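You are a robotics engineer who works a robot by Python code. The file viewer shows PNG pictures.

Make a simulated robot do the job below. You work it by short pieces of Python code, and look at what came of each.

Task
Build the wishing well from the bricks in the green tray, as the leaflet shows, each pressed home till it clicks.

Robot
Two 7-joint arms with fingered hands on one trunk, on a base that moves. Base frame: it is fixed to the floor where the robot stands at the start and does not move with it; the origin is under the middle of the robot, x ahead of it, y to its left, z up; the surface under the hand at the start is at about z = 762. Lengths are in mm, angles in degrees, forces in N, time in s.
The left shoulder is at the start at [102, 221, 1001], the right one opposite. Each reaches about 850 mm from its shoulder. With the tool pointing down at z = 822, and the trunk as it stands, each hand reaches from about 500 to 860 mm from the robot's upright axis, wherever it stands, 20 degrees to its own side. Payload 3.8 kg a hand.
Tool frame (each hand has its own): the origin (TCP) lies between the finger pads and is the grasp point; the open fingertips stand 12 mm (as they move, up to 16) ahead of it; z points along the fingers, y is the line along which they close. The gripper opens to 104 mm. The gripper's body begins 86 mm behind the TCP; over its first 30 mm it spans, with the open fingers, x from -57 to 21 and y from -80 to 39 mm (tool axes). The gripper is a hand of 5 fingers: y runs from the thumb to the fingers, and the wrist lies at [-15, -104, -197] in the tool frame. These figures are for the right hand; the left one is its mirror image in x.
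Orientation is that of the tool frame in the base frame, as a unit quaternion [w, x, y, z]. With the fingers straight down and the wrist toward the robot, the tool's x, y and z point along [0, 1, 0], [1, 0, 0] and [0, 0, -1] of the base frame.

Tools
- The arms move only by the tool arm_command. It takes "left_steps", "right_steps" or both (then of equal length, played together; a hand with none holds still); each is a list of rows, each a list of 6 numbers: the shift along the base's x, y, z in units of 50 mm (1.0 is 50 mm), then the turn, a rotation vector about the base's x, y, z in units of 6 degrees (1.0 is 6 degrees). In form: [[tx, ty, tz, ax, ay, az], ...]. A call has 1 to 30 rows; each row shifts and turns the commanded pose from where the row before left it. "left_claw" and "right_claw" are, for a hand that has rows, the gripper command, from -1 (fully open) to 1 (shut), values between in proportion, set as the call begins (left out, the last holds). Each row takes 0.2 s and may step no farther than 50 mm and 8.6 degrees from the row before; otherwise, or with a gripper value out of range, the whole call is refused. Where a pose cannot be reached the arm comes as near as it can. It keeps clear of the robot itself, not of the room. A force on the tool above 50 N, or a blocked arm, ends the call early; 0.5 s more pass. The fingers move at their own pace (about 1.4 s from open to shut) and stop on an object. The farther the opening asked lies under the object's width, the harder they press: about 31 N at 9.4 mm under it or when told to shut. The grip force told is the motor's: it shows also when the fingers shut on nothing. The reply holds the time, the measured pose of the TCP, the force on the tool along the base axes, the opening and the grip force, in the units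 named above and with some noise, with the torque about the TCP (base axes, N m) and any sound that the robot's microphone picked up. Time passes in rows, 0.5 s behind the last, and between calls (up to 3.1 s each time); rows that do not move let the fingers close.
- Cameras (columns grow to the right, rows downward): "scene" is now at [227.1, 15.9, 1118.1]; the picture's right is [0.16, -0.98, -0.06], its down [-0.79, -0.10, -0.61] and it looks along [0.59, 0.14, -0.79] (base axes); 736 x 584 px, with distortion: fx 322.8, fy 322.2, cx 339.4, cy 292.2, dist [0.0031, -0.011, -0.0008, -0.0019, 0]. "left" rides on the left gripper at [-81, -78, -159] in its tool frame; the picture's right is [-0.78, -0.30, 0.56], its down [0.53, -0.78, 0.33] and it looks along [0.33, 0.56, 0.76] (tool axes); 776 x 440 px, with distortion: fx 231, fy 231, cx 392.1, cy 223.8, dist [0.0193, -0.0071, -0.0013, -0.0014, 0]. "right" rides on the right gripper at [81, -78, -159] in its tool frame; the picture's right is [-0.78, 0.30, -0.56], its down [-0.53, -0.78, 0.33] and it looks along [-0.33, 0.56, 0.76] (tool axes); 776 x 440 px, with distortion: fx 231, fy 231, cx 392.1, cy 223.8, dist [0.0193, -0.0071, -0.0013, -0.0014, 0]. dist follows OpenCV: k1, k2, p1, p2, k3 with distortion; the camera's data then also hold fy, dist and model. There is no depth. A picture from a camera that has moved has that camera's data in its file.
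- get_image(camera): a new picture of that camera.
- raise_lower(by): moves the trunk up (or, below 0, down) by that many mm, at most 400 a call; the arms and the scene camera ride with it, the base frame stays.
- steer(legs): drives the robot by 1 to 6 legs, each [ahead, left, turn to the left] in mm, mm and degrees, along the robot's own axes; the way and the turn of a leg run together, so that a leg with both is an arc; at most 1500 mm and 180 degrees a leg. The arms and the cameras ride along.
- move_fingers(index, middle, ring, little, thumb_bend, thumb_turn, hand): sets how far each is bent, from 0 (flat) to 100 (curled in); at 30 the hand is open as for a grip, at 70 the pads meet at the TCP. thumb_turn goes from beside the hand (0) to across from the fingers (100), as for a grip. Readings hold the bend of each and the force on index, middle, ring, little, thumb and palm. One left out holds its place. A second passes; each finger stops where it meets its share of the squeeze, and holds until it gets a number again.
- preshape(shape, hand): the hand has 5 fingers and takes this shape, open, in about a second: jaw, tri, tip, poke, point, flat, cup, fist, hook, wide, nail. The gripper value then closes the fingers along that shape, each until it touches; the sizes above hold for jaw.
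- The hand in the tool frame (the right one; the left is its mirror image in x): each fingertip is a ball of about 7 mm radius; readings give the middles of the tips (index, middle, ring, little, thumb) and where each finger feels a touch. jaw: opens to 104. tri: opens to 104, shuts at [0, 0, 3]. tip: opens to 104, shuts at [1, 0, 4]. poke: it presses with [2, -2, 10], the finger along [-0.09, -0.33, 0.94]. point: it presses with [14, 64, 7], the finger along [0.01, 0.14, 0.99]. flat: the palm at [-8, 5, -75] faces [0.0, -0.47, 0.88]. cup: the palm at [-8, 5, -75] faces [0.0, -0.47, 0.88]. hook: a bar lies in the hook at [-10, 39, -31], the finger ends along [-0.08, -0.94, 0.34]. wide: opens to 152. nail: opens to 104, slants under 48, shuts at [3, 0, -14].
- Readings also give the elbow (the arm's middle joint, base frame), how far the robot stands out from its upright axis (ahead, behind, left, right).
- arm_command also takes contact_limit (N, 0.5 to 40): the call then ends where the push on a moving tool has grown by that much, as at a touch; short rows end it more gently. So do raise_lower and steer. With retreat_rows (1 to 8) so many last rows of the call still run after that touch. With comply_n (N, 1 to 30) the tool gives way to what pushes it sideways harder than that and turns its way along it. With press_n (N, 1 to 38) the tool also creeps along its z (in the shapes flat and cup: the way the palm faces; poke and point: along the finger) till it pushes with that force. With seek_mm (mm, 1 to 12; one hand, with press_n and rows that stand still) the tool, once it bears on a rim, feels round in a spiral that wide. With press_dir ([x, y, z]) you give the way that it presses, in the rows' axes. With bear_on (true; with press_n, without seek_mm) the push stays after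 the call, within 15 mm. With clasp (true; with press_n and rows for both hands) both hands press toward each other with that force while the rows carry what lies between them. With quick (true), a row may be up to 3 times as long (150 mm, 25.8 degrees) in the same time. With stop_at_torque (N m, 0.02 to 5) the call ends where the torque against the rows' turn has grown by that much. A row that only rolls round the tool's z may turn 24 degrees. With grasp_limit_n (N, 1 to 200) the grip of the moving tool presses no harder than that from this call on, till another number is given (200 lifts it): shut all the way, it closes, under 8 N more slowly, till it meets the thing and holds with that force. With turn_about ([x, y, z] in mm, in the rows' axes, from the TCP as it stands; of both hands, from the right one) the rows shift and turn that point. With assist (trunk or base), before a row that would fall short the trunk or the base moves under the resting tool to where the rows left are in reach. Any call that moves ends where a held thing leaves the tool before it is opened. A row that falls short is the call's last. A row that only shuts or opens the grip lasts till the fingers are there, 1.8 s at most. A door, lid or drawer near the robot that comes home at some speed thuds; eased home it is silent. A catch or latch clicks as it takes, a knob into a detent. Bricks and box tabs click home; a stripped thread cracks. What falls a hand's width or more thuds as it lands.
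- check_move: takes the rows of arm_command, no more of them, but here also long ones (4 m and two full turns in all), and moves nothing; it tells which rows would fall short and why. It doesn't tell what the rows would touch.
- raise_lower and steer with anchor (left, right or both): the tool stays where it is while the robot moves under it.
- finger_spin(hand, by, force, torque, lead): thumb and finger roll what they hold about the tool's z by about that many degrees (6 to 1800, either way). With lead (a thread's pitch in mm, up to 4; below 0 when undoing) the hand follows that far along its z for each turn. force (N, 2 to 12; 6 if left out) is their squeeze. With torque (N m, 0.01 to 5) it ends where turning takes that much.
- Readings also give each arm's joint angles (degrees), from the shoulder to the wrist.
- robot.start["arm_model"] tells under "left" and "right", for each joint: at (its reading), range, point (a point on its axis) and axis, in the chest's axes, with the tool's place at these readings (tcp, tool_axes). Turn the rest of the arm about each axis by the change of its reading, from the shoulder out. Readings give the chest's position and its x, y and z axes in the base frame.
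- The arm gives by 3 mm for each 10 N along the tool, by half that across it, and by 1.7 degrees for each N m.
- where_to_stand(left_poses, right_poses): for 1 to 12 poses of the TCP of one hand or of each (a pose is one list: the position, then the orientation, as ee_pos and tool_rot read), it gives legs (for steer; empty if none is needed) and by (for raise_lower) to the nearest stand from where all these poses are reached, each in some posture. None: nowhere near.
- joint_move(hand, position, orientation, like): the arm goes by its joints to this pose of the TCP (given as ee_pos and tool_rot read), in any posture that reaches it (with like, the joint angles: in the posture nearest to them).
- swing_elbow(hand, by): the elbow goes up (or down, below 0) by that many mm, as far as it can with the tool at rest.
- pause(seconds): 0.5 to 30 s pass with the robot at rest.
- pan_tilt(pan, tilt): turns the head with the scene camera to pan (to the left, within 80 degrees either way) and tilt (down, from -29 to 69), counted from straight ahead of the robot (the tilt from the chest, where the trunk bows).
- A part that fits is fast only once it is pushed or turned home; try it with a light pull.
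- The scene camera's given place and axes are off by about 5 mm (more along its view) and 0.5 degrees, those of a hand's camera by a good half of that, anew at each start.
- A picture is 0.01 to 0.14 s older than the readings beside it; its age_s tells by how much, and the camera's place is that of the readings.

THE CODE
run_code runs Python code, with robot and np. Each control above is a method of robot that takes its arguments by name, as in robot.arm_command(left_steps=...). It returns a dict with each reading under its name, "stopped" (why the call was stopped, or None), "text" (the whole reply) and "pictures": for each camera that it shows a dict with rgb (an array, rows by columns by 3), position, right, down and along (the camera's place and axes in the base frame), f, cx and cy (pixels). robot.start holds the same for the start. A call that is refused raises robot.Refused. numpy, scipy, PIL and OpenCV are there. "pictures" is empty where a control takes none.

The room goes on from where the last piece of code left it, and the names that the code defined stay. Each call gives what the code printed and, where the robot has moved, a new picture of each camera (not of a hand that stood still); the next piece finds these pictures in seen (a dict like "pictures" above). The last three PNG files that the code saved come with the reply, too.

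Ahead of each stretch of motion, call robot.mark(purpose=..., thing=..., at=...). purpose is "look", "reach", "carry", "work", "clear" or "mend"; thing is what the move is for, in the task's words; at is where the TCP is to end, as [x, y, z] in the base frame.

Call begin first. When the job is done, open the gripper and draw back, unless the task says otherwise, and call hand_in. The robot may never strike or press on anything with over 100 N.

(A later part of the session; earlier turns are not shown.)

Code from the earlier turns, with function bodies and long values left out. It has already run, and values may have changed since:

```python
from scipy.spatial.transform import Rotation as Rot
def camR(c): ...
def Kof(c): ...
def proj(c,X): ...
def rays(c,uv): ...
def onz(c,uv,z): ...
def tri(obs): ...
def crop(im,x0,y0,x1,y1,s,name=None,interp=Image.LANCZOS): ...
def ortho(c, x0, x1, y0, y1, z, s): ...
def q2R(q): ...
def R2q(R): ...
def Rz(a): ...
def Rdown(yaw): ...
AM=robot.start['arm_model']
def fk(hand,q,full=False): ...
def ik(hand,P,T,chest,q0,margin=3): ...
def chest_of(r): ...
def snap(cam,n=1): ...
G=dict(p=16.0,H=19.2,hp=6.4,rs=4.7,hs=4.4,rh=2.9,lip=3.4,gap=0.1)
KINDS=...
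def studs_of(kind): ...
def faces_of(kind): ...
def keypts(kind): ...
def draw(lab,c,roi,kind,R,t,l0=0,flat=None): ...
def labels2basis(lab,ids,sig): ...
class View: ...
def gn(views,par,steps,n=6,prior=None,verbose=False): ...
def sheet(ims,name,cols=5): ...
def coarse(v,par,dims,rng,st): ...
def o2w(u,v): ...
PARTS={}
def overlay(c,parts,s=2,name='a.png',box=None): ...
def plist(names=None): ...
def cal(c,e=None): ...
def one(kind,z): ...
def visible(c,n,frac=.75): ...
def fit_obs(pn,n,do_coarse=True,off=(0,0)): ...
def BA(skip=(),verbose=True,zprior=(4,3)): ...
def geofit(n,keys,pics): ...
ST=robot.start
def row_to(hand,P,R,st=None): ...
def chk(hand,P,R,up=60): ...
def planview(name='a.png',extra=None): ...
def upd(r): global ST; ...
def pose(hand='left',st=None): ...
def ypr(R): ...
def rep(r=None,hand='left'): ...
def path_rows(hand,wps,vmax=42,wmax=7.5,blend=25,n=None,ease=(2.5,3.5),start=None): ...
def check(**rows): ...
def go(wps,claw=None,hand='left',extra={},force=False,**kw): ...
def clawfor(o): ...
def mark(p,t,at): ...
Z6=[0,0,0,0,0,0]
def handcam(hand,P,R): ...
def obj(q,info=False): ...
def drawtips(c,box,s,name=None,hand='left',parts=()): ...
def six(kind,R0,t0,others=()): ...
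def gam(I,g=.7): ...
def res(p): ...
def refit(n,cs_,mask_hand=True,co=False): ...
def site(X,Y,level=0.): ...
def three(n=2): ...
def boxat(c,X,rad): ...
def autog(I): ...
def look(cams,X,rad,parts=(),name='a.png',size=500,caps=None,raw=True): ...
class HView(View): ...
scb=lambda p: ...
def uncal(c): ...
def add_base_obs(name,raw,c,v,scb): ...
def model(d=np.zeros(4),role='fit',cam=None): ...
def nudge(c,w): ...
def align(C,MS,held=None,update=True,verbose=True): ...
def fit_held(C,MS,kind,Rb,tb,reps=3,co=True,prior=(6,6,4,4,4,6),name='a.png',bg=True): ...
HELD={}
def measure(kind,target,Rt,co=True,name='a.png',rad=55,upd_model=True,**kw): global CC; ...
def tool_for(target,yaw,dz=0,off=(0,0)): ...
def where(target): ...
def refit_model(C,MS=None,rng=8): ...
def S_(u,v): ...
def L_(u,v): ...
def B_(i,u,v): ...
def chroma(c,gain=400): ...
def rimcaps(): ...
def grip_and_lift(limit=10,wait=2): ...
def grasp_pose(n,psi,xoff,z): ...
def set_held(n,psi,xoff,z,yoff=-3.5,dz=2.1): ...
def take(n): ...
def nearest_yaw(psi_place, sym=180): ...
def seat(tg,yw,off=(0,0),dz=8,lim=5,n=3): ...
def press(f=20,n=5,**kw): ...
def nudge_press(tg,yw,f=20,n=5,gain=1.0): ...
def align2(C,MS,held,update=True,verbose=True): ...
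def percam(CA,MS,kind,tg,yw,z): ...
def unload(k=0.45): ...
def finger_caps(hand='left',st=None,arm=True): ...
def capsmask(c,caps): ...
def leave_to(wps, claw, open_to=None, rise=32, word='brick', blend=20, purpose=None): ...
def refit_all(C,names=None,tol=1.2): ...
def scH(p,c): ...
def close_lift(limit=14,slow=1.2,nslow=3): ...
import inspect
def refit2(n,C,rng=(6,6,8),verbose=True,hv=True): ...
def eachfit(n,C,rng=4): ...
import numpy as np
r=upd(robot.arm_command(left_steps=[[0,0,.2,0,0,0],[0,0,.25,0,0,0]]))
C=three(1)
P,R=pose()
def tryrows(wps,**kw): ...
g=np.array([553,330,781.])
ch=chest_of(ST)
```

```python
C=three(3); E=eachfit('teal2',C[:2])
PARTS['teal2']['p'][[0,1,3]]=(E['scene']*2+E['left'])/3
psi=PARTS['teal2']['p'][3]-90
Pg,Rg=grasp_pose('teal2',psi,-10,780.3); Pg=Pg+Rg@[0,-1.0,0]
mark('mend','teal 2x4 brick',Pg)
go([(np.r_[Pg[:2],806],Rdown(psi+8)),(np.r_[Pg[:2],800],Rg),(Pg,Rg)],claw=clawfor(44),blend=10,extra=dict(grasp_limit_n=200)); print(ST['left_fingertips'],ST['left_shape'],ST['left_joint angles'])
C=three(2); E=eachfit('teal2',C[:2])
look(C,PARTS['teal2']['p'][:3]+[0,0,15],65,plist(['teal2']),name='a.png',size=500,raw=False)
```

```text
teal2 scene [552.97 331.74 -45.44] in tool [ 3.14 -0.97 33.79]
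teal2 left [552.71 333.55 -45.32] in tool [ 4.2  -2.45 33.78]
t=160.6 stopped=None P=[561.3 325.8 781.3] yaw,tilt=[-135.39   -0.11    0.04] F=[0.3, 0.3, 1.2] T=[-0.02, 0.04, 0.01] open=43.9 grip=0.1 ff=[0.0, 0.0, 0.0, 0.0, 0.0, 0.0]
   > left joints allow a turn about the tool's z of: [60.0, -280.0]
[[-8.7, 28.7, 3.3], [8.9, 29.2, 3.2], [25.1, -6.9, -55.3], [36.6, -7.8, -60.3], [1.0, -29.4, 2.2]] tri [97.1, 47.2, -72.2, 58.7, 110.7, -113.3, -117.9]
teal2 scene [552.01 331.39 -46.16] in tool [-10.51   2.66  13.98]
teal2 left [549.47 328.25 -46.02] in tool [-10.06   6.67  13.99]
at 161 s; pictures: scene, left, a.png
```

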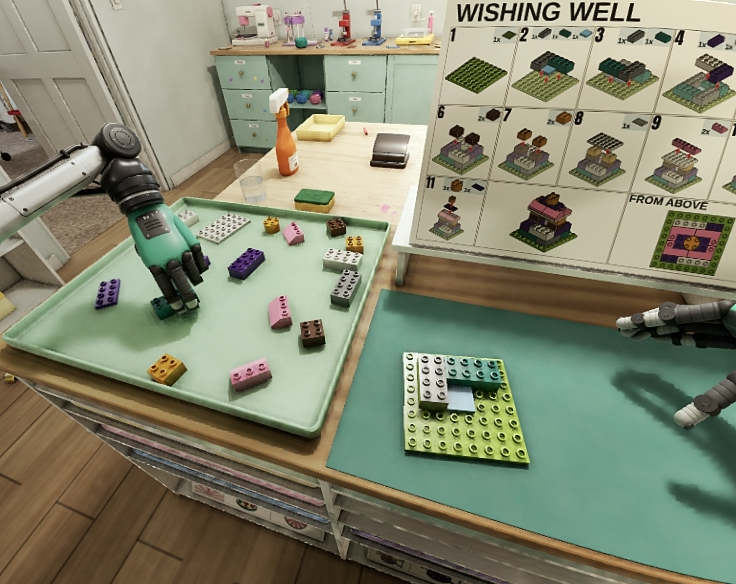

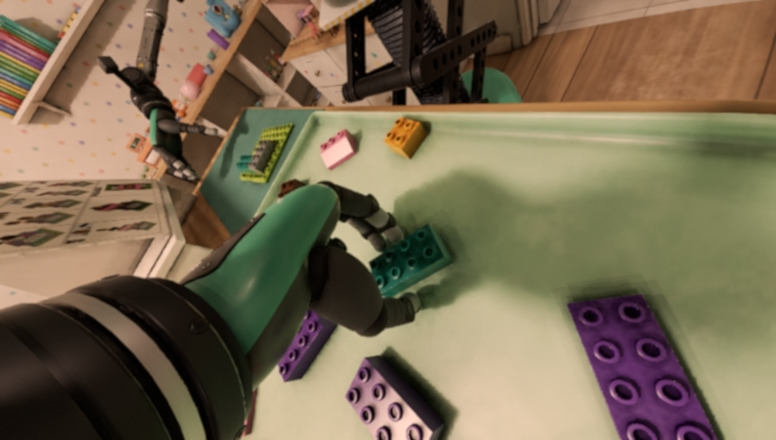

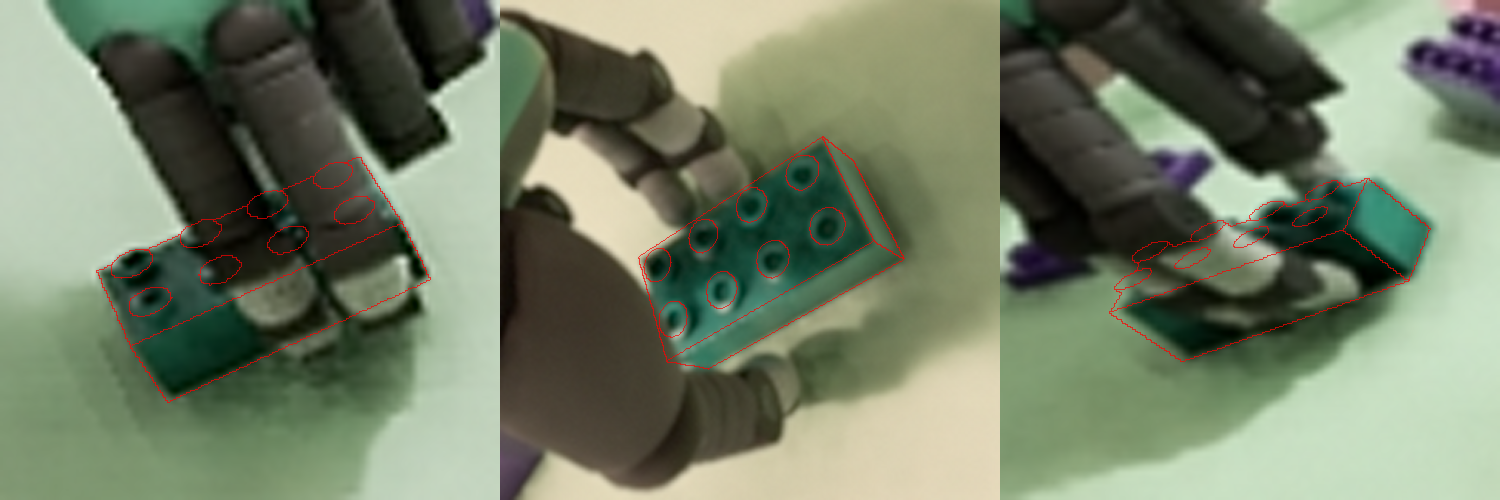

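```python
def tipdist(): 
    T=np.array(ST['left_fingertips']); return (T[0,1]+T[1,1])/2-T[4,1]
r=upd(robot.arm_command(left_steps=[Z6]*6,left_claw=1,grasp_limit_n=10)); rep(r); print(ST['left_fingertips'],tipdist())
```

```text
t=162.9 stopped=None P=[561.  324.8 781.7] yaw,tilt=[-135.39   -0.11    0.04] F=[-1.7, -0.5, 4.3] T=[-0.05, 0.09, 0.01] open=16.6 grip=9.9 ff=[0.0, 0.1, 0.1, 0.1, 0.0, 0.0]
   > left_mean force: [-0.65, -1.02, 3.65]
   > right_mean force: [0.18, 0.08, -0.04]
   > left joints allow a turn about the tool's z of: [60.0, -280.0]
[[-9.7, 12.8, 4.8], [9.0, 14.9, 3.8], [24.9, -8.0, -61.7], [35.9, -8.4, -66.7], [0.7, -23.9, 3.2]] 37.75
at 163 s; pictures: scene, left
```

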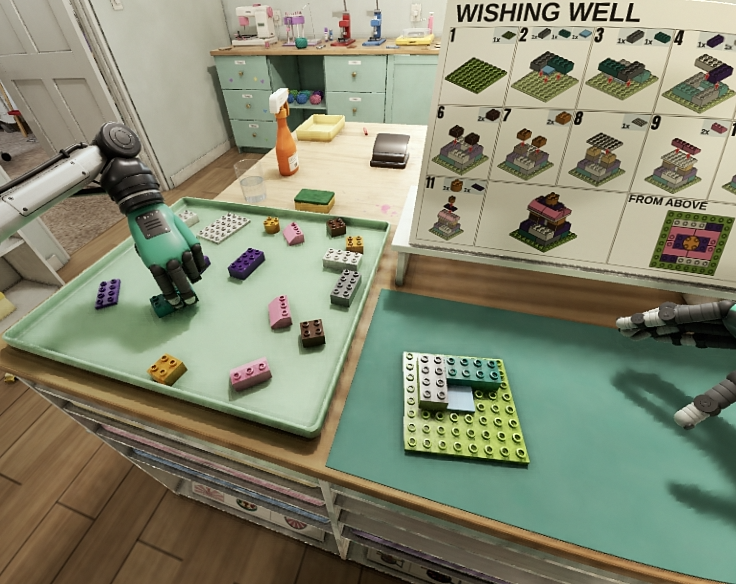

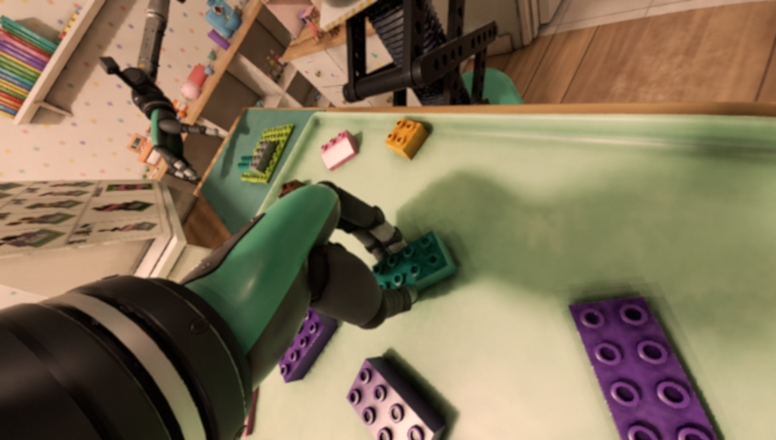

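```python
P,R=pose(); HELD['R']=R.T@Rz(PARTS['teal2']['p'][3]); HELD['t']=np.array([-10.3,-3,15.]); 
tg=(-32,16,0); yw=-90
print(ypr(tool_for(tg,yw,0)[1]),ypr(tool_for(tg,90,0)[1]))
if abs(ypr(tool_for(tg,yw,0)[1])[0])<90: yw=90
mark('carry','teal 2x4 brick',tool_for(tg,yw,3)[0])
r=upd(robot.arm_command(left_steps=[[0,0,.08,0,0,0],[0,0,.2,0,0,0],[0,0,.25,0,0,0]])); rep(r); print(ST['left_fingertips'],tipdist())
```

```text
[179.93  -0.04   0.11] [-0.07  0.04 -0.11]
t=164.0 stopped=None P=[562.3 325.9 807.4] yaw,tilt=[-135.39   -0.11    0.04] F=[-0.1, -0.7, 0.7] T=[0.01, 0.0, 0.0] open=16.3 grip=9.8 ff=[5.5, 5.6, 0.1, 0.0, 11.1, 0.0]
   > left_touch: [[-9.3, 11.3, 3.9], [8.0, 10.2, 7.5], -, -, [0.2, -19.8, 3.6]]
   > left joints allow a turn about the tool's z of: [50.0, -280.0]
[[-9.7, 12.8, 4.8], [9.0, 14.9, 3.8], [24.8, -5.4, -65.2], [36.6, -6.0, -69.7], [0.3, -21.6, 3.1]] 35.45
at 164 s; pictures: scene, left
```

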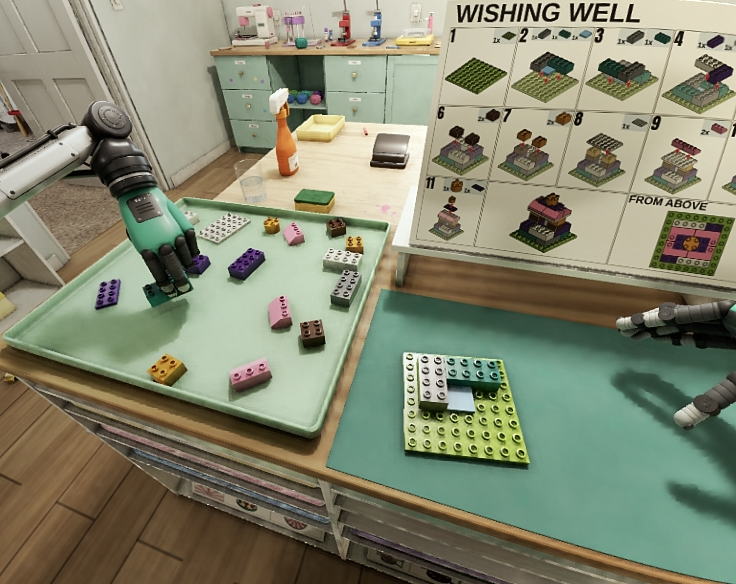

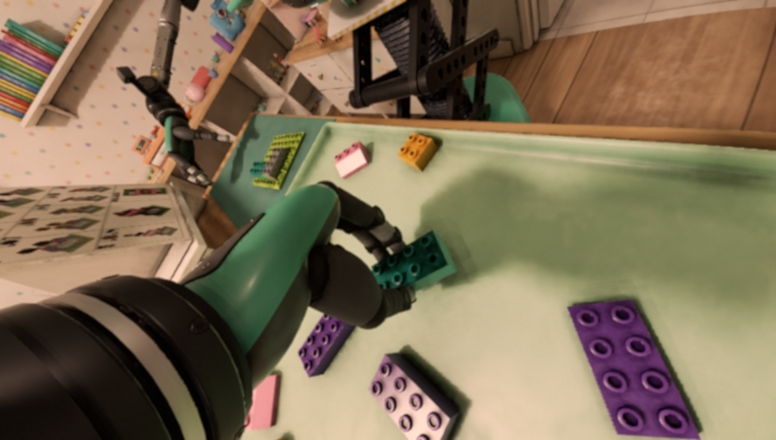

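```python
HELD['t']=np.array([-10.3,-4,15.])
Ph,Rh=tool_for(tg,yw,13,(-5,-3)); print(Ph,ypr(Rh))
P,R=pose()
go([(P+[-25,-60,25],Rdown(-145)),(Ph+[0,25,38],Rh),(Ph+[0,0,22],Rh),(Ph,Rh)],claw=1,extra=dict(grasp_limit_n=16),blend=18)
print(ST['left_joint angles'])
measure('b24',tg,yw)
```

```text
[392.38 -89.61 796.62] [179.93  -0.04   0.11]
t=167.1 stopped=None P=[390.9 -88.9 796.6] yaw,tilt=[179.68   0.08   0.08] F=[-0.1, -0.6, 0.2] T=[-0.01, 0.02, -0.02] open=13.6 grip=15.4 ff=[9.4, 7.8, 0.1, 0.0, 17.2, 0.0]
   > left_touch: [[-8.8, 11.0, 5.1], [7.2, 12.2, 7.0], -, -, [0.0, -20.0, 4.0]]
   > left joints allow a turn about the tool's z of: [80.0, -250.0]
[104.2, 3.1, -86.4, 80.6, 121.5, -100.1, -98.9]
model shift [-0.46 -0.33 -0.05  0.06] per camera [array([ 0.07,  0.51, -0.1 ]), array([-0.02, -0.02,  0.01]), array([ 0.22, -0.05, -0.  ])]
fit [ 0.93 -1.31 -1.83 -1.63 -2.78 -1.94] sd [0.06 0.04 0.04 0.1  0.14 0.07] views 3
piece - site [-5.02 -3.22 11.18] turn err [-1.5  -2.81 -2.25] in tool [-9.   -4.94 16.83] [2.9  1.57 1.95]
at 167 s; pictures: scene, left, a.png
```

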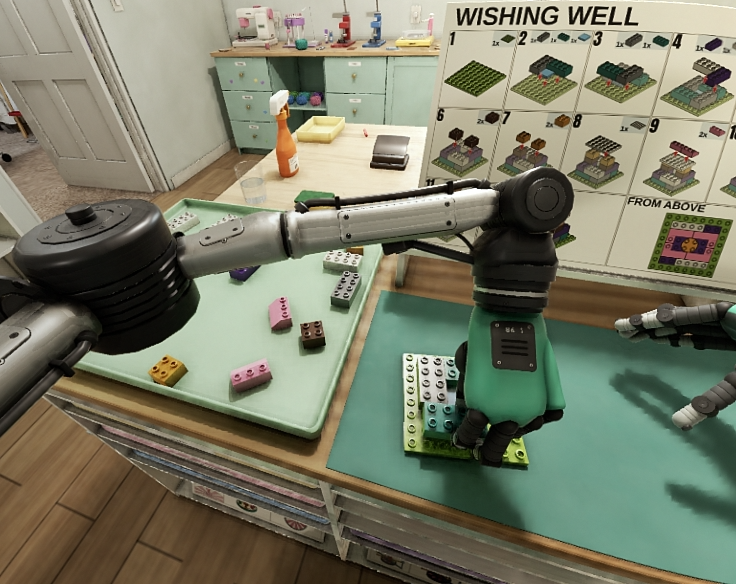

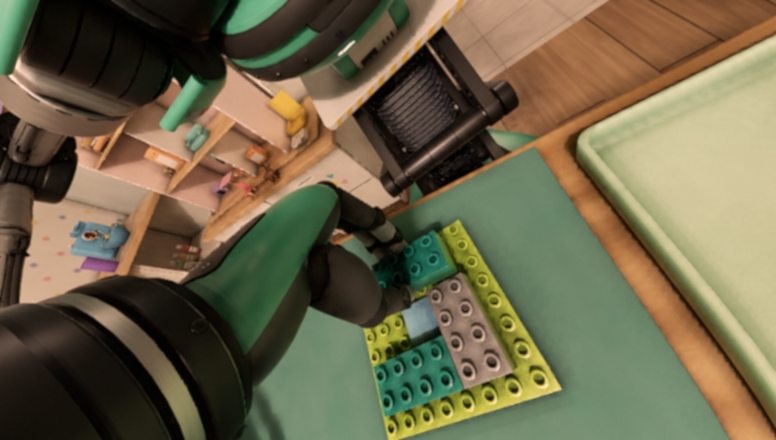

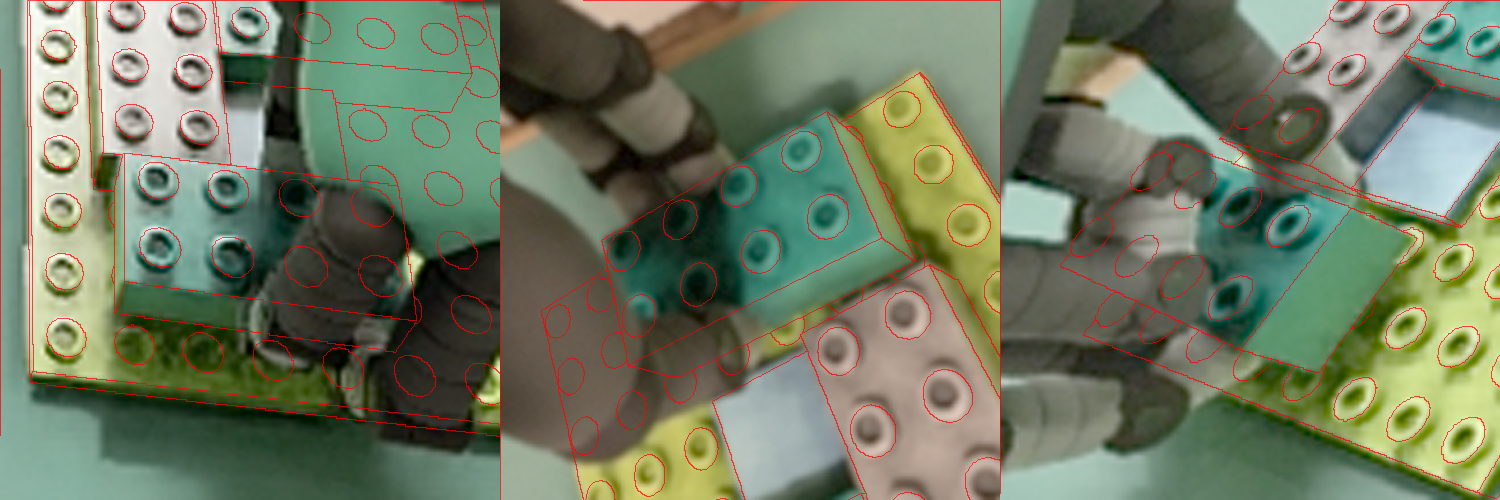

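```python
seat(tg,yw,off=(-0.3,0),dz=8,lim=4)
measure('b24',tg,yw,co=False)
```

```text
t=168.9 stopped=stopped in row 7 (left hand): the force on the tool changed by as much as was asked; the commanded pose now lies on the row's line, as far along as the tool got P=[397.8 -88.4 790.3] yaw,tilt=[-178.22    1.42    2.78] F=[0.9, -0.1, 0.7] T=[-0.02, -0.01, -0.03] open=14.0 grip=15.4 ff=[10.1, 8.3, 0.0, 0.1, 18.5, 0.0]
   > left_touch: [[-9.3, 11.7, 3.9], [6.5, 10.6, 8.2], -, -, [-2.0, -20.7, 2.6]]
   > left joints allow a turn about the tool's z of: [80.0, -270.0]
   > stopped in row 7 (left hand): the force on the tool changed by as much as was asked; the commanded pose now lies on the row's line, as far along as the tool got
   piece-site (if no slip) [ 0.76 -2.14  4.9 ]
model shift [ 0.05 -0.08 -0.11  0.02] per camera [array([ 0.04,  0.48, -0.11]), array([-0.03, -0.03,  0.02]), array([0.14, 0.01, 0.04])]
fit [-1.31  1.69  0.98 -1.49  1.26  2.87] sd [0.07 0.05 0.04 0.11 0.18 0.07] views 3
piece - site [-0.6  -0.36  5.88] turn err [-1.6   1.11  2.7 ] in tool [-10.75  -3.64  15.96] [ 1.58  3.11 -0.87]
at 169 s; pictures: scene, left, a.png
```

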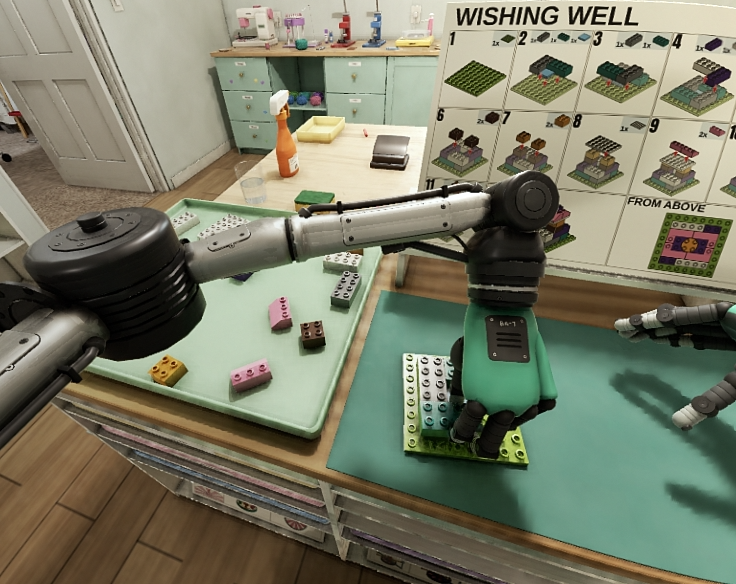

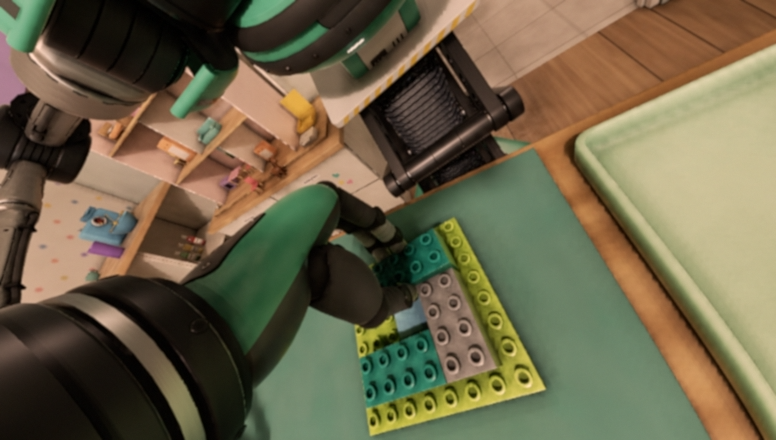

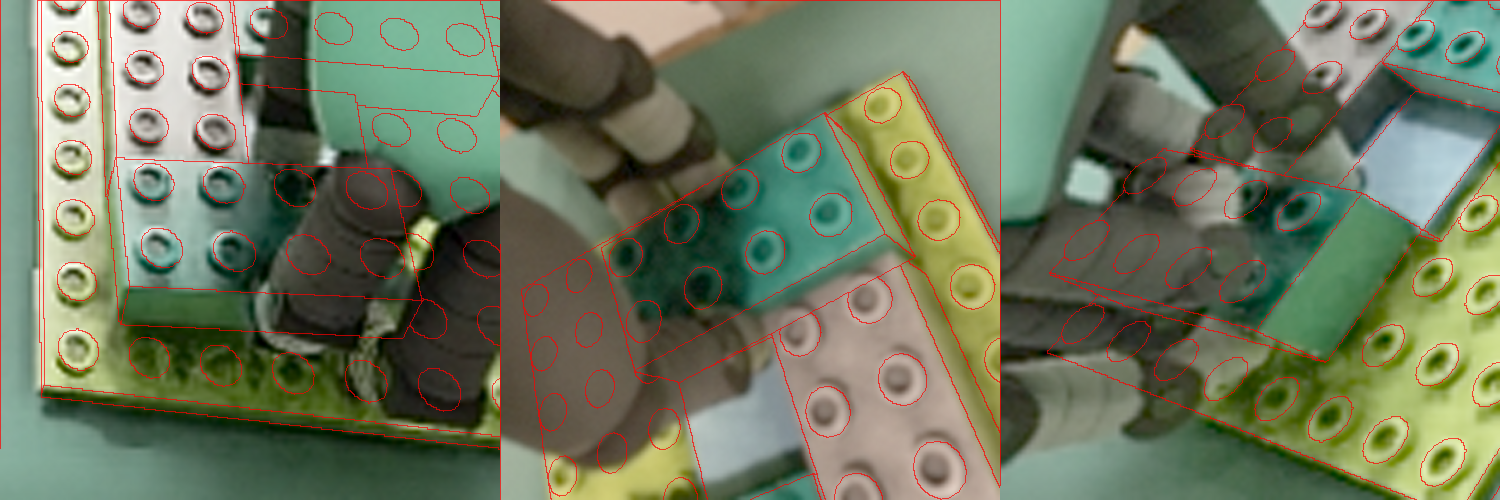

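```python
seat(tg,yw,off=(-0.6,0),dz=5.3,lim=5,n=2)
measure('b24',tg,yw,co=False)
```

```text
t=170.4 stopped=stopped in row 5 (left hand): the force on the tool changed by as much as was asked; the commanded pose now lies on the row's line, as far along as the tool got P=[395.9 -88.3 786.9] yaw,tilt=[179.43   3.17   1.69] F=[-0.2, 0.5, 0.1] T=[0.0, 0.04, 0.04] open=14.2 grip=15.8 ff=[9.1, 8.2, 0.1, 0.1, 17.6, 0.1]
   > left_touch: [[-8.8, 11.3, 5.2], [6.0, 11.1, 7.8], -, -, [-0.1, -19.5, 3.1]]
   > left joints allow a turn about the tool's z of: [80.0, -270.0]
   > stopped in row 5 (left hand): the force on the tool changed by as much as was asked; the commanded pose now lies on the row's line, as far along as the tool got
   piece-site (if no slip) [-1.75  0.07  2.86]
model shift [-0.3  -0.1   0.09 -0.67] per camera [array([0.22, 0.39, 0.02]), array([-0.08,  0.02,  0.01]), array([ 0.37, -0.07,  0.  ])]
fit [ 0.95  0.08  0.62  0.65 -0.01 -1.17] sd [0.08 0.05 0.05 0.12 0.2  0.08] views 3
piece - site [-0.68 -0.13  3.48] turn err [ 0.71  0.09 -0.19] in tool [-10.88  -4.57  15.31] [1.63 2.44 0.29]
at 170 s; pictures: scene, a.png
```

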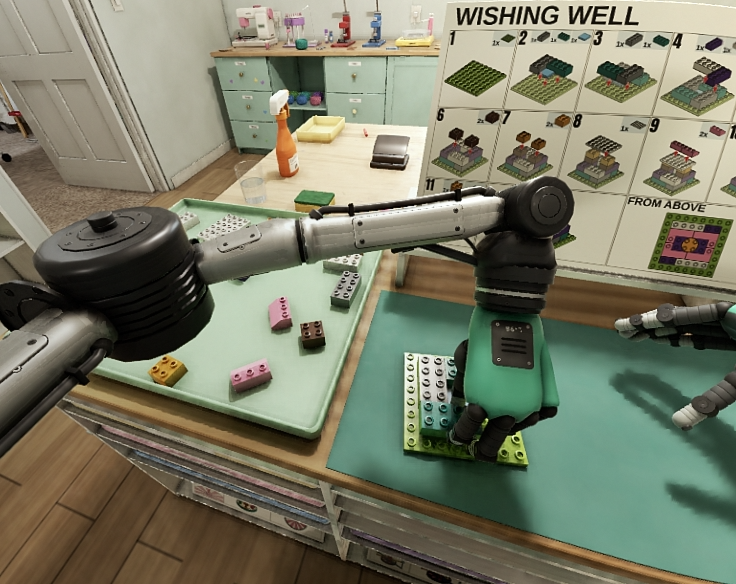

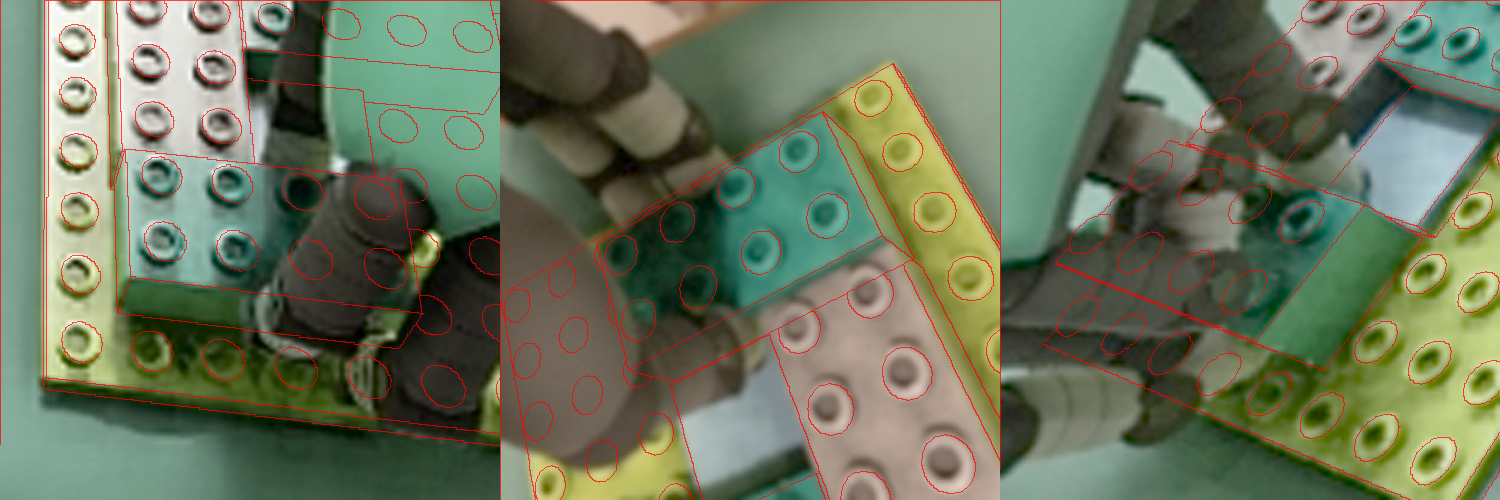

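```python
mark('work','teal 2x4 brick',pose()[0]-[0,0,3.3])
P,R=pose()
r=upd(robot.arm_command(left_steps=[[.5/50,0,0,0,0,0]]+[Z6]*4,press_n=21,press_dir=[0,0,-1])); rep(r); where(tg)
measure('b24',tg,yw,co=False)
```

```text
t=171.6 stopped=None P=[396.7 -86.3 787. ] yaw,tilt=[179.35   3.09   1.12] F=[0.4, 1.2, 21.1] T=[0.06, -0.34, 0.01] open=14.4 grip=16.2 ff=[9.7, 9.2, 0.0, 0.1, 32.2, 0.0]
   > left_mean force: [0.95, 1.48, 19.39]
   > left_touch: [[-9.0, 10.2, 4.7], [7.0, 11.1, 7.9], -, -, [-1.8, -21.7, 6.4]]
   > right_mean force: [0.09, 0.22, -0.08]
   > left joints allow a turn about the tool's z of: [80.0, -270.0]
   piece-site (if no slip) [0.26 1.85 3.6 ]
model shift [-0.62 -0.2  -0.33 -0.46] per camera [array([0.5 , 0.58, 0.12]), array([ 0.,  0., -0.]), array([ 0.11, -0.02,  0.01])]
fit [-1.46 -1.86 -0.15  0.65  0.21 -0.22] sd [0.09 0.06 0.06 0.14 0.22 0.08] views 3
piece - site [-0.68 -0.08  3.45] turn err [ 1.27 -0.27 -0.05] in tool [-8.99 -3.14 15.39] [1.42 1.79 0.5 ]
at 172 s; pictures: scene, a.png
```

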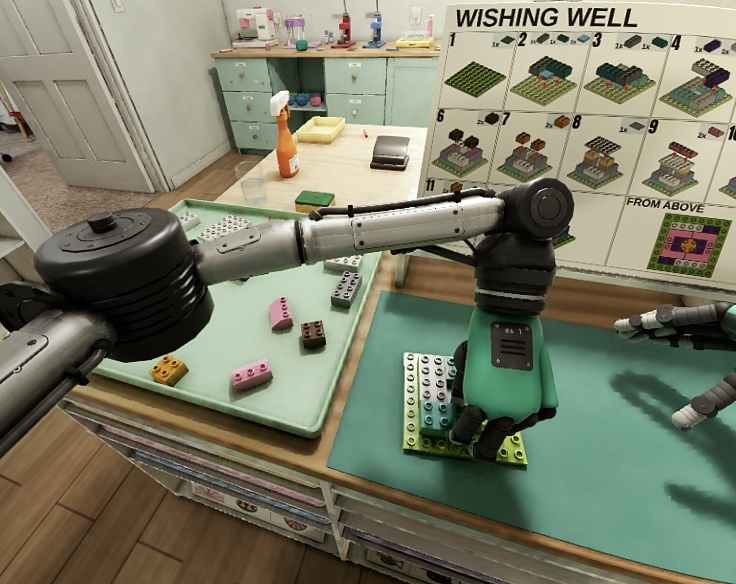

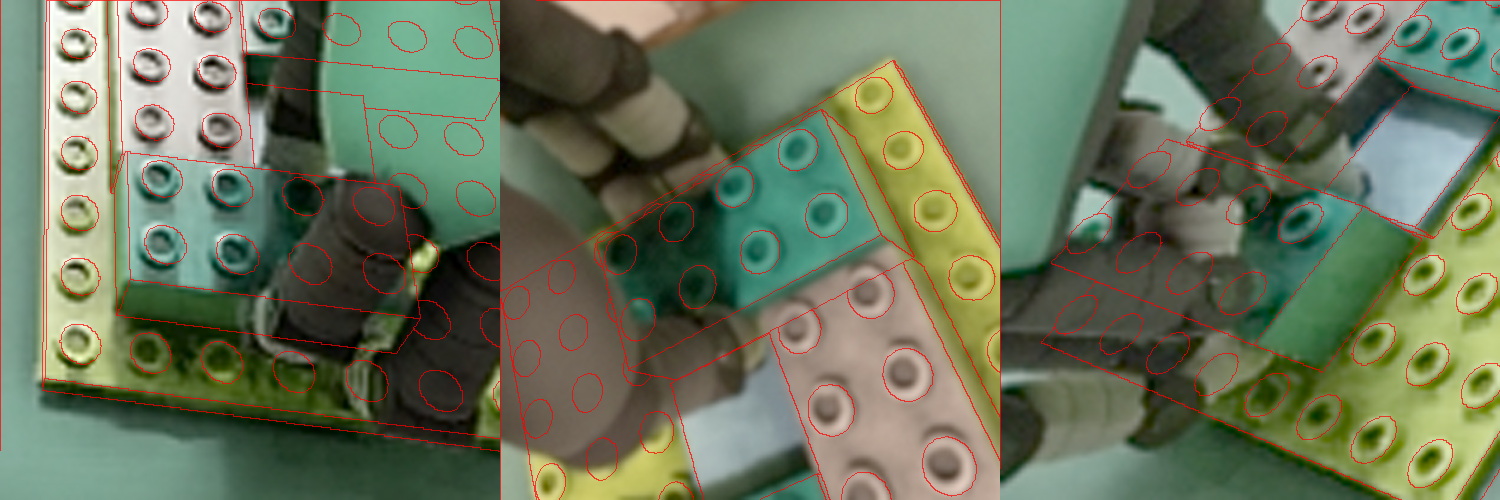

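```python
def top_z(tg,kind='b24',rest=3.4):
    return site(*tg)[2]+rest+G[KINDS[kind][2]]+G['hs']+12.3
def let_go_above(tg,psi,open_to=38,kind='b24',word='brick',xy=None,clear=3):
    P,R=pose(); T=site(*tg) if xy is None else site(xy[0],xy[1],tg[2]); T[2]=top_z(tg,kind)+clear
    mark('clear',word,T); unload(0.45); P,R=pose()
    pre=[[0,0,.01,0,0,0],[0,0,.02,0,0,0],[0,0,.03,0,0,0]]; P1=P+[0,0,3]
    rows=pre+path_rows('left',[(np.r_[P[:2],T[2]-1],R),(T,Rdown(PARTS['base']['p'][3]+psi))],start=(P1,R),n=5,blend=6,ease=(1.5,1.5))
    r=upd(robot.arm_command(left_steps=rows,left_claw=clawfor(open_to))); rep(r); return T
T=let_go_above(tg,180,word='teal 2x4 brick')
C=three(2); MS=[capsmask(c,finger_caps()) for c in C]
CA=align2(C,MS,('b24',Rz(yw+PARTS['base']['p'][3]),site(*tg)+[0,0,3.4]))
percam(CA,MS,'b24',tg,yw,3.4); print(T,site(*tg))
```

```text
t=172.5 stopped=None P=[396.  -87.9 788.4] yaw,tilt=[179.35   3.09   1.6 ] F=[-0.3, 0.9, -0.5] T=[0.04, -0.03, 0.01] open=14.1 grip=15.9 ff=[9.5, 8.3, 0.0, 0.0, 17.7, 0.0]
   > left_touch: [[-9.1, 11.3, 4.9], [7.4, 10.5, 6.8], -, -, [-1.6, -19.8, 2.7]]
   > left joints allow a turn about the tool's z of: [80.0, -270.0]
t=175.4 stopped=None P=[400.2 -75.7 808.3] yaw,tilt=[178.87  -0.16   0.  ] F=[-0.2, -0.7, -0.3] T=[0.02, -0.01, -0.03] open=38.8 grip=0.0 ff=[0.0, 0.0, 0.1, 0.0, 0.0, 0.0]
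   > left joints allow a turn about the tool's z of: [80.0, -270.0]
model shift [ 0.94  1.05  0.38 -0.25] per camera [array([-0.22,  0.15, -0.16]), array([ 0.04, -0.08,  0.03]), array([0.3 , 0.05, 0.12])]
model shift [0.1  0.01 0.41 0.01] per camera [array([-0.18,  0.2 , -0.15]), array([ 0.04, -0.08,  0.02]), array([0.38, 0.05, 0.15])]
   per camera [array([-0.01,  0.05, -1.77,  0.01]), array([-0.37, -0.01,  1.34,  0.09]), array([ 0.2 , -0.29, -0.79,  0.28])]
scene [-0.75 -0.69 -0.25] [0.06 0.04 0.16]
left [-0.7  -0.87 -0.03] [0.06 0.05 0.12]
right [-0.4  -0.74 -0.01] [0.04 0.05 0.11]
[400.33 -76.46 810.3 ] [401.44 -75.27 768.6 ]
at 175 s; pictures: scene, left, b.png
```

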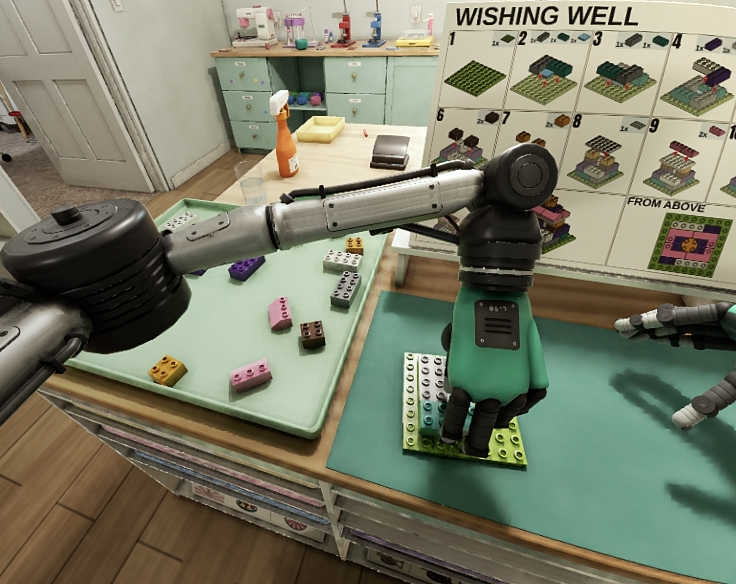

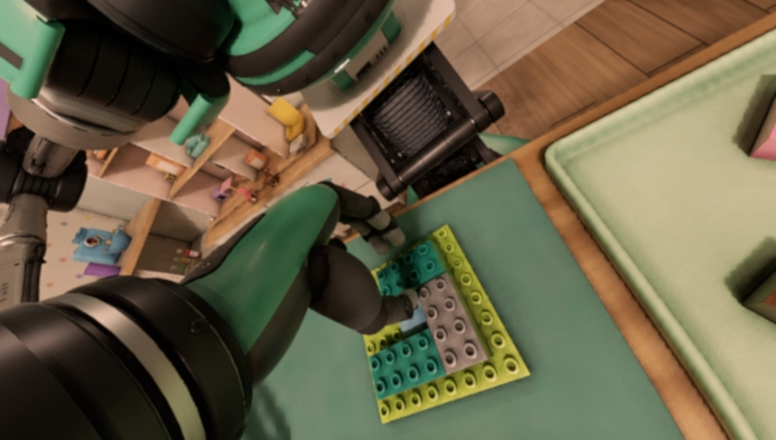

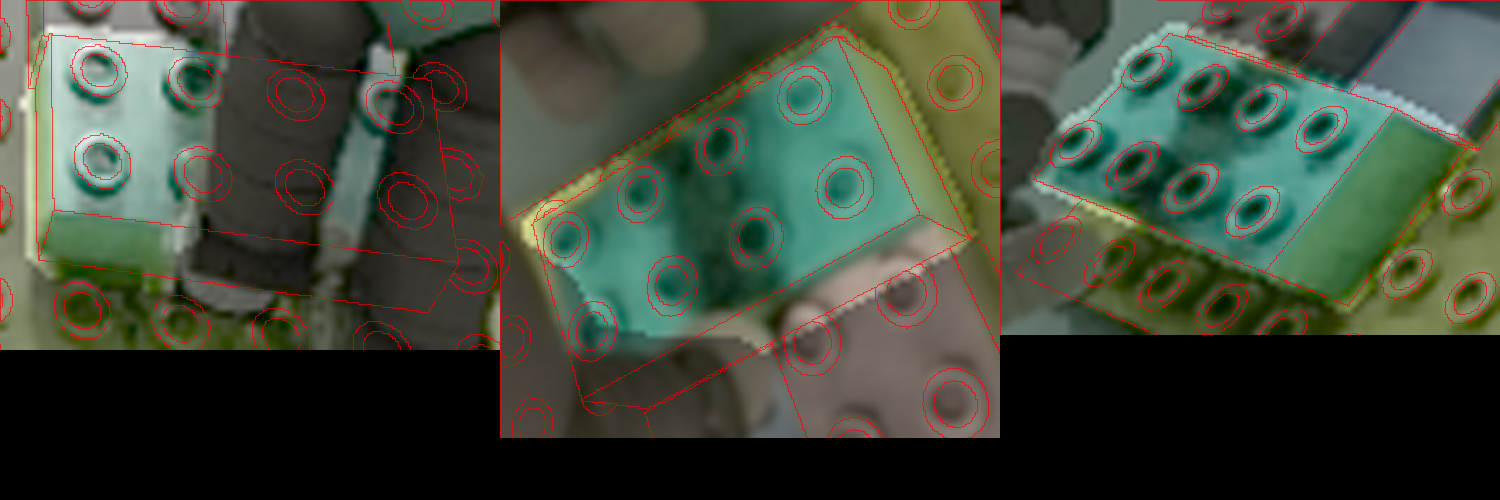

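```python
P,R=pose(); mark('work','teal 2x4 brick',np.r_[site(*tg)[:2],top_z(tg)-3.4])
r=upd(robot.arm_command(left_steps=[[.6/50,0,1.5/50,0,0,0],Z6,Z6],left_claw=1,grasp_limit_n=10)); rep(r); print(ST['left_fingertips'])
r=press(24,n=6); print(ST['left_fingertips'])
C=three(2); MS=[capsmask(c,finger_caps()) for c in C]
CA=align2(C,MS,('b24',Rz(yw+PARTS['base']['p'][3]),site(*tg)+[0,0,2]))
def fit_loose(CA,MS,kind,tg,yw,z=2):
    by=PARTS['base']['p'][3]; R2,t2=fit_held(CA,MS,kind,Rz(by+yw),site(*tg)+[0,0,z],co=False)
    print('piece - site',Rz(by).T@(t2-site(*tg)),'turn',np.degrees(Rot.from_matrix(R2@Rz(by+yw).T).as_rotvec()))
    A=[]
    for c in CA:
        bx=boxat(c,t2+[0,0,8],50); s=500/(bx[2]-bx[0])+1e-6; c2=dict(c,rgb=c['rgb'].copy()); c2['rgb'][bx[1]:bx[3],bx[0]:bx[2]]=autog(c['rgb'][bx[1]:bx[3],bx[0]:bx[2]])
        A.append(overlay(c2,[(kind,R2,t2)],s,None,bx)[:500,:500])
    sheet(A,'a.png',3); return R2,t2
fit_loose(CA,MS,'b24',tg,yw)
```

```text
t=176.5 stopped=None P=[402.4 -76.2 810.8] yaw,tilt=[178.87   0.     0.16] F=[-0.1, 0.1, -0.3] T=[0.02, -0.01, 0.04] open=14.0 grip=0.1 ff=[0.0, 0.1, 0.0, 0.1, 0.0, 0.1]
   > left_mean force: [0.24, -0.01, 0.4]
   > right_mean force: [0.01, -0.28, -0.02]
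   > left joints allow a turn about the tool's z of: [80.0, -270.0]
[[-8.6, 9.9, 3.6], [9.6, 12.1, 3.7], [25.8, -7.0, -54.9], [35.8, -7.6, -62.2], [0.4, -17.1, 3.1]]
t=178.2 stopped=None P=[401.5 -75.  803.5] yaw,tilt=[178.79   0.08   0.24] F=[-2.1, 2.0, 19.5] T=[0.14, 0.06, 0.06] open=0.0 grip=9.4 ff=[22.2, 0.1, 0.1, 0.1, 13.5, 0.0]
   > left_mean force: [-2.16, 1.32, 15.27]
   > left_touch: [[-4.3, 3.4, 8.3], -, -, -, [-0.7, -9.2, 7.7]]
   > right_mean force: [0.09, 0.09, -0.34]
   > left joints allow a turn about the tool's z of: [80.0, -250.0]
[[-8.0, -1.0, 3.0], [9.2, -2.0, 1.8], [25.3, -6.9, -61.6], [36.5, -6.7, -66.8], [-0.6, -8.0, 3.6]]
model shift [-0.   -0.19 -0.11 -0.01] per camera [array([ 0.01,  0.32, -0.08]), array([-0.07, -0.01,  0.02]), array([ 0.53, -0.11,  0.01])]
   per camera [array([ 0.03, -0.01, -2.45,  0.02]), array([-0.07, -0.14,  0.24,  0.01]), array([ 0.24,  0.02, -0.1 ,  0.2 ])]
fit [ 0.19  0.49 -0.83  1.08 -1.76 -0.82] sd [0.09 0.09 0.06 0.2  0.22 0.1 ] views 3
piece - site [0.18 0.49 1.17] turn [ 1.08 -1.76 -0.82]
at 178 s; pictures: scene, left, a.png
```

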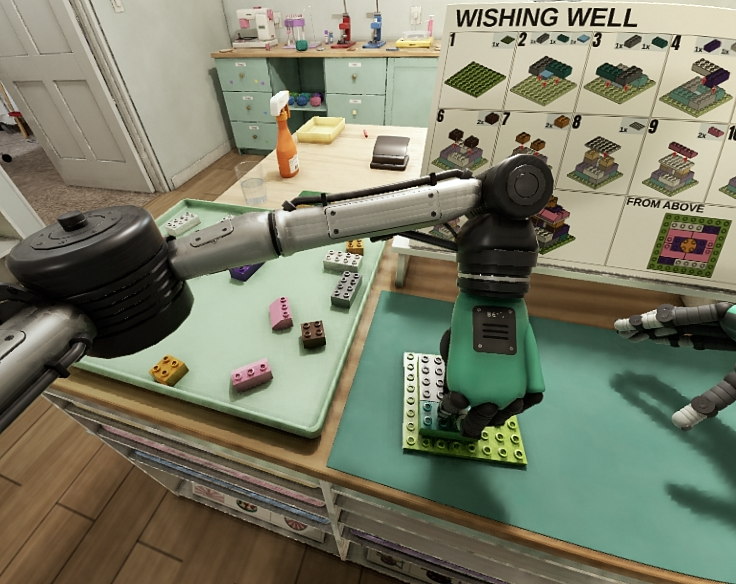

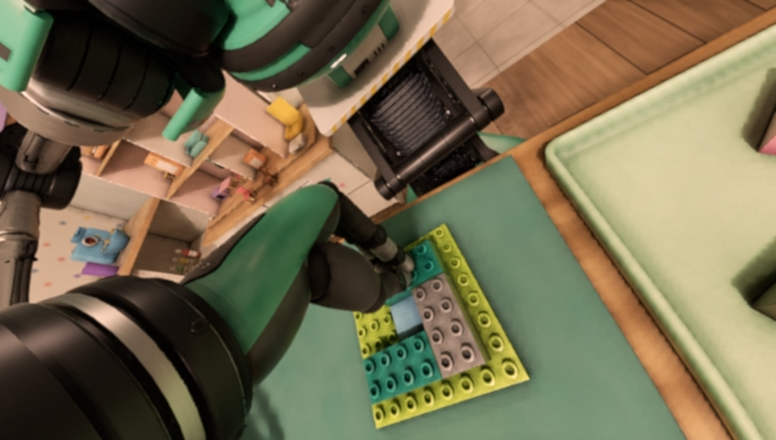

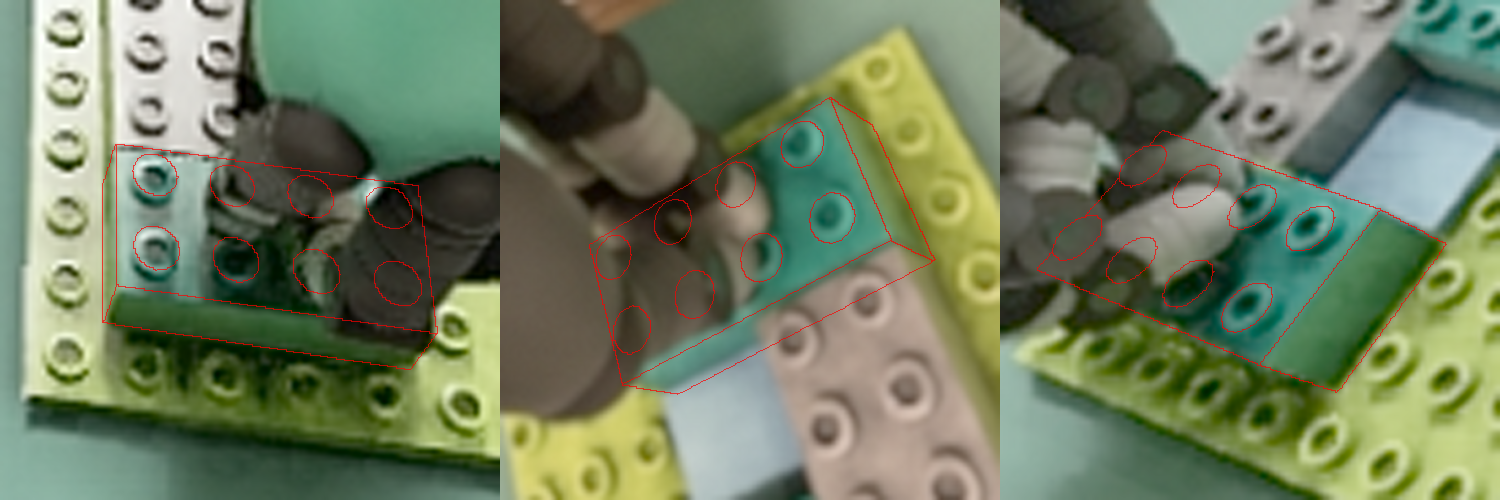

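```python
r=press(30,n=4); print(ST['left_fingertips'])
C=three(2); MS=[capsmask(c,finger_caps()) for c in C]
CA=align2(C,MS,('b24',Rz(yw+PARTS['base']['p'][3]),site(*tg)+[0,0,1]))
fit_loose(CA,MS,'b24',tg,yw,1)
```

```text
t=179.1 stopped=None P=[400.9 -74.9 800.5] yaw,tilt=[178.79  -0.25  -0.56] F=[5.7, 1.7, 30.3] T=[0.0, -0.27, 0.0] open=0.0 grip=10.2 ff=[0.0, 10.0, 0.0, 0.0, 35.3, 0.0]
   > left_mean force: [2.89, 1.57, 24.13]
   > left_touch: [-, [9.9, -5.7, 5.7], -, -, [-1.0, -6.6, 7.2]]
   > right_mean force: [-0.04, 0.12, 0.0]
   > left joints allow a turn about the tool's z of: [80.0, -250.0]
   > heard: click
[[-8.0, -1.0, 3.0], [9.4, -3.1, -0.3], [25.4, -3.9, -65.0], [37.2, -4.7, -69.4], [-0.8, -8.2, 2.2]]
model shift [-0.08 -0.2   0.05  0.03] per camera [array([ 0.02,  0.46, -0.11]), array([-0.11, -0.03,  0.04]), array([ 0.57, -0.11,  0.01])]
   per camera [array([ 0.04, -0.01, -2.53,  0.  ]), array([-0.06, -0.29,  0.37,  0.13]), array([0.2 , 0.01, 0.23, 0.17])]
fit [-0.44 -0.23 -0.58  0.03  1.29  0.1 ] sd [0.08 0.08 0.06 0.18 0.23 0.09] views 3
piece - site [-0.44 -0.24  0.42] turn [0.03 1.29 0.1 ]
at 179 s; pictures: scene, a.png
```

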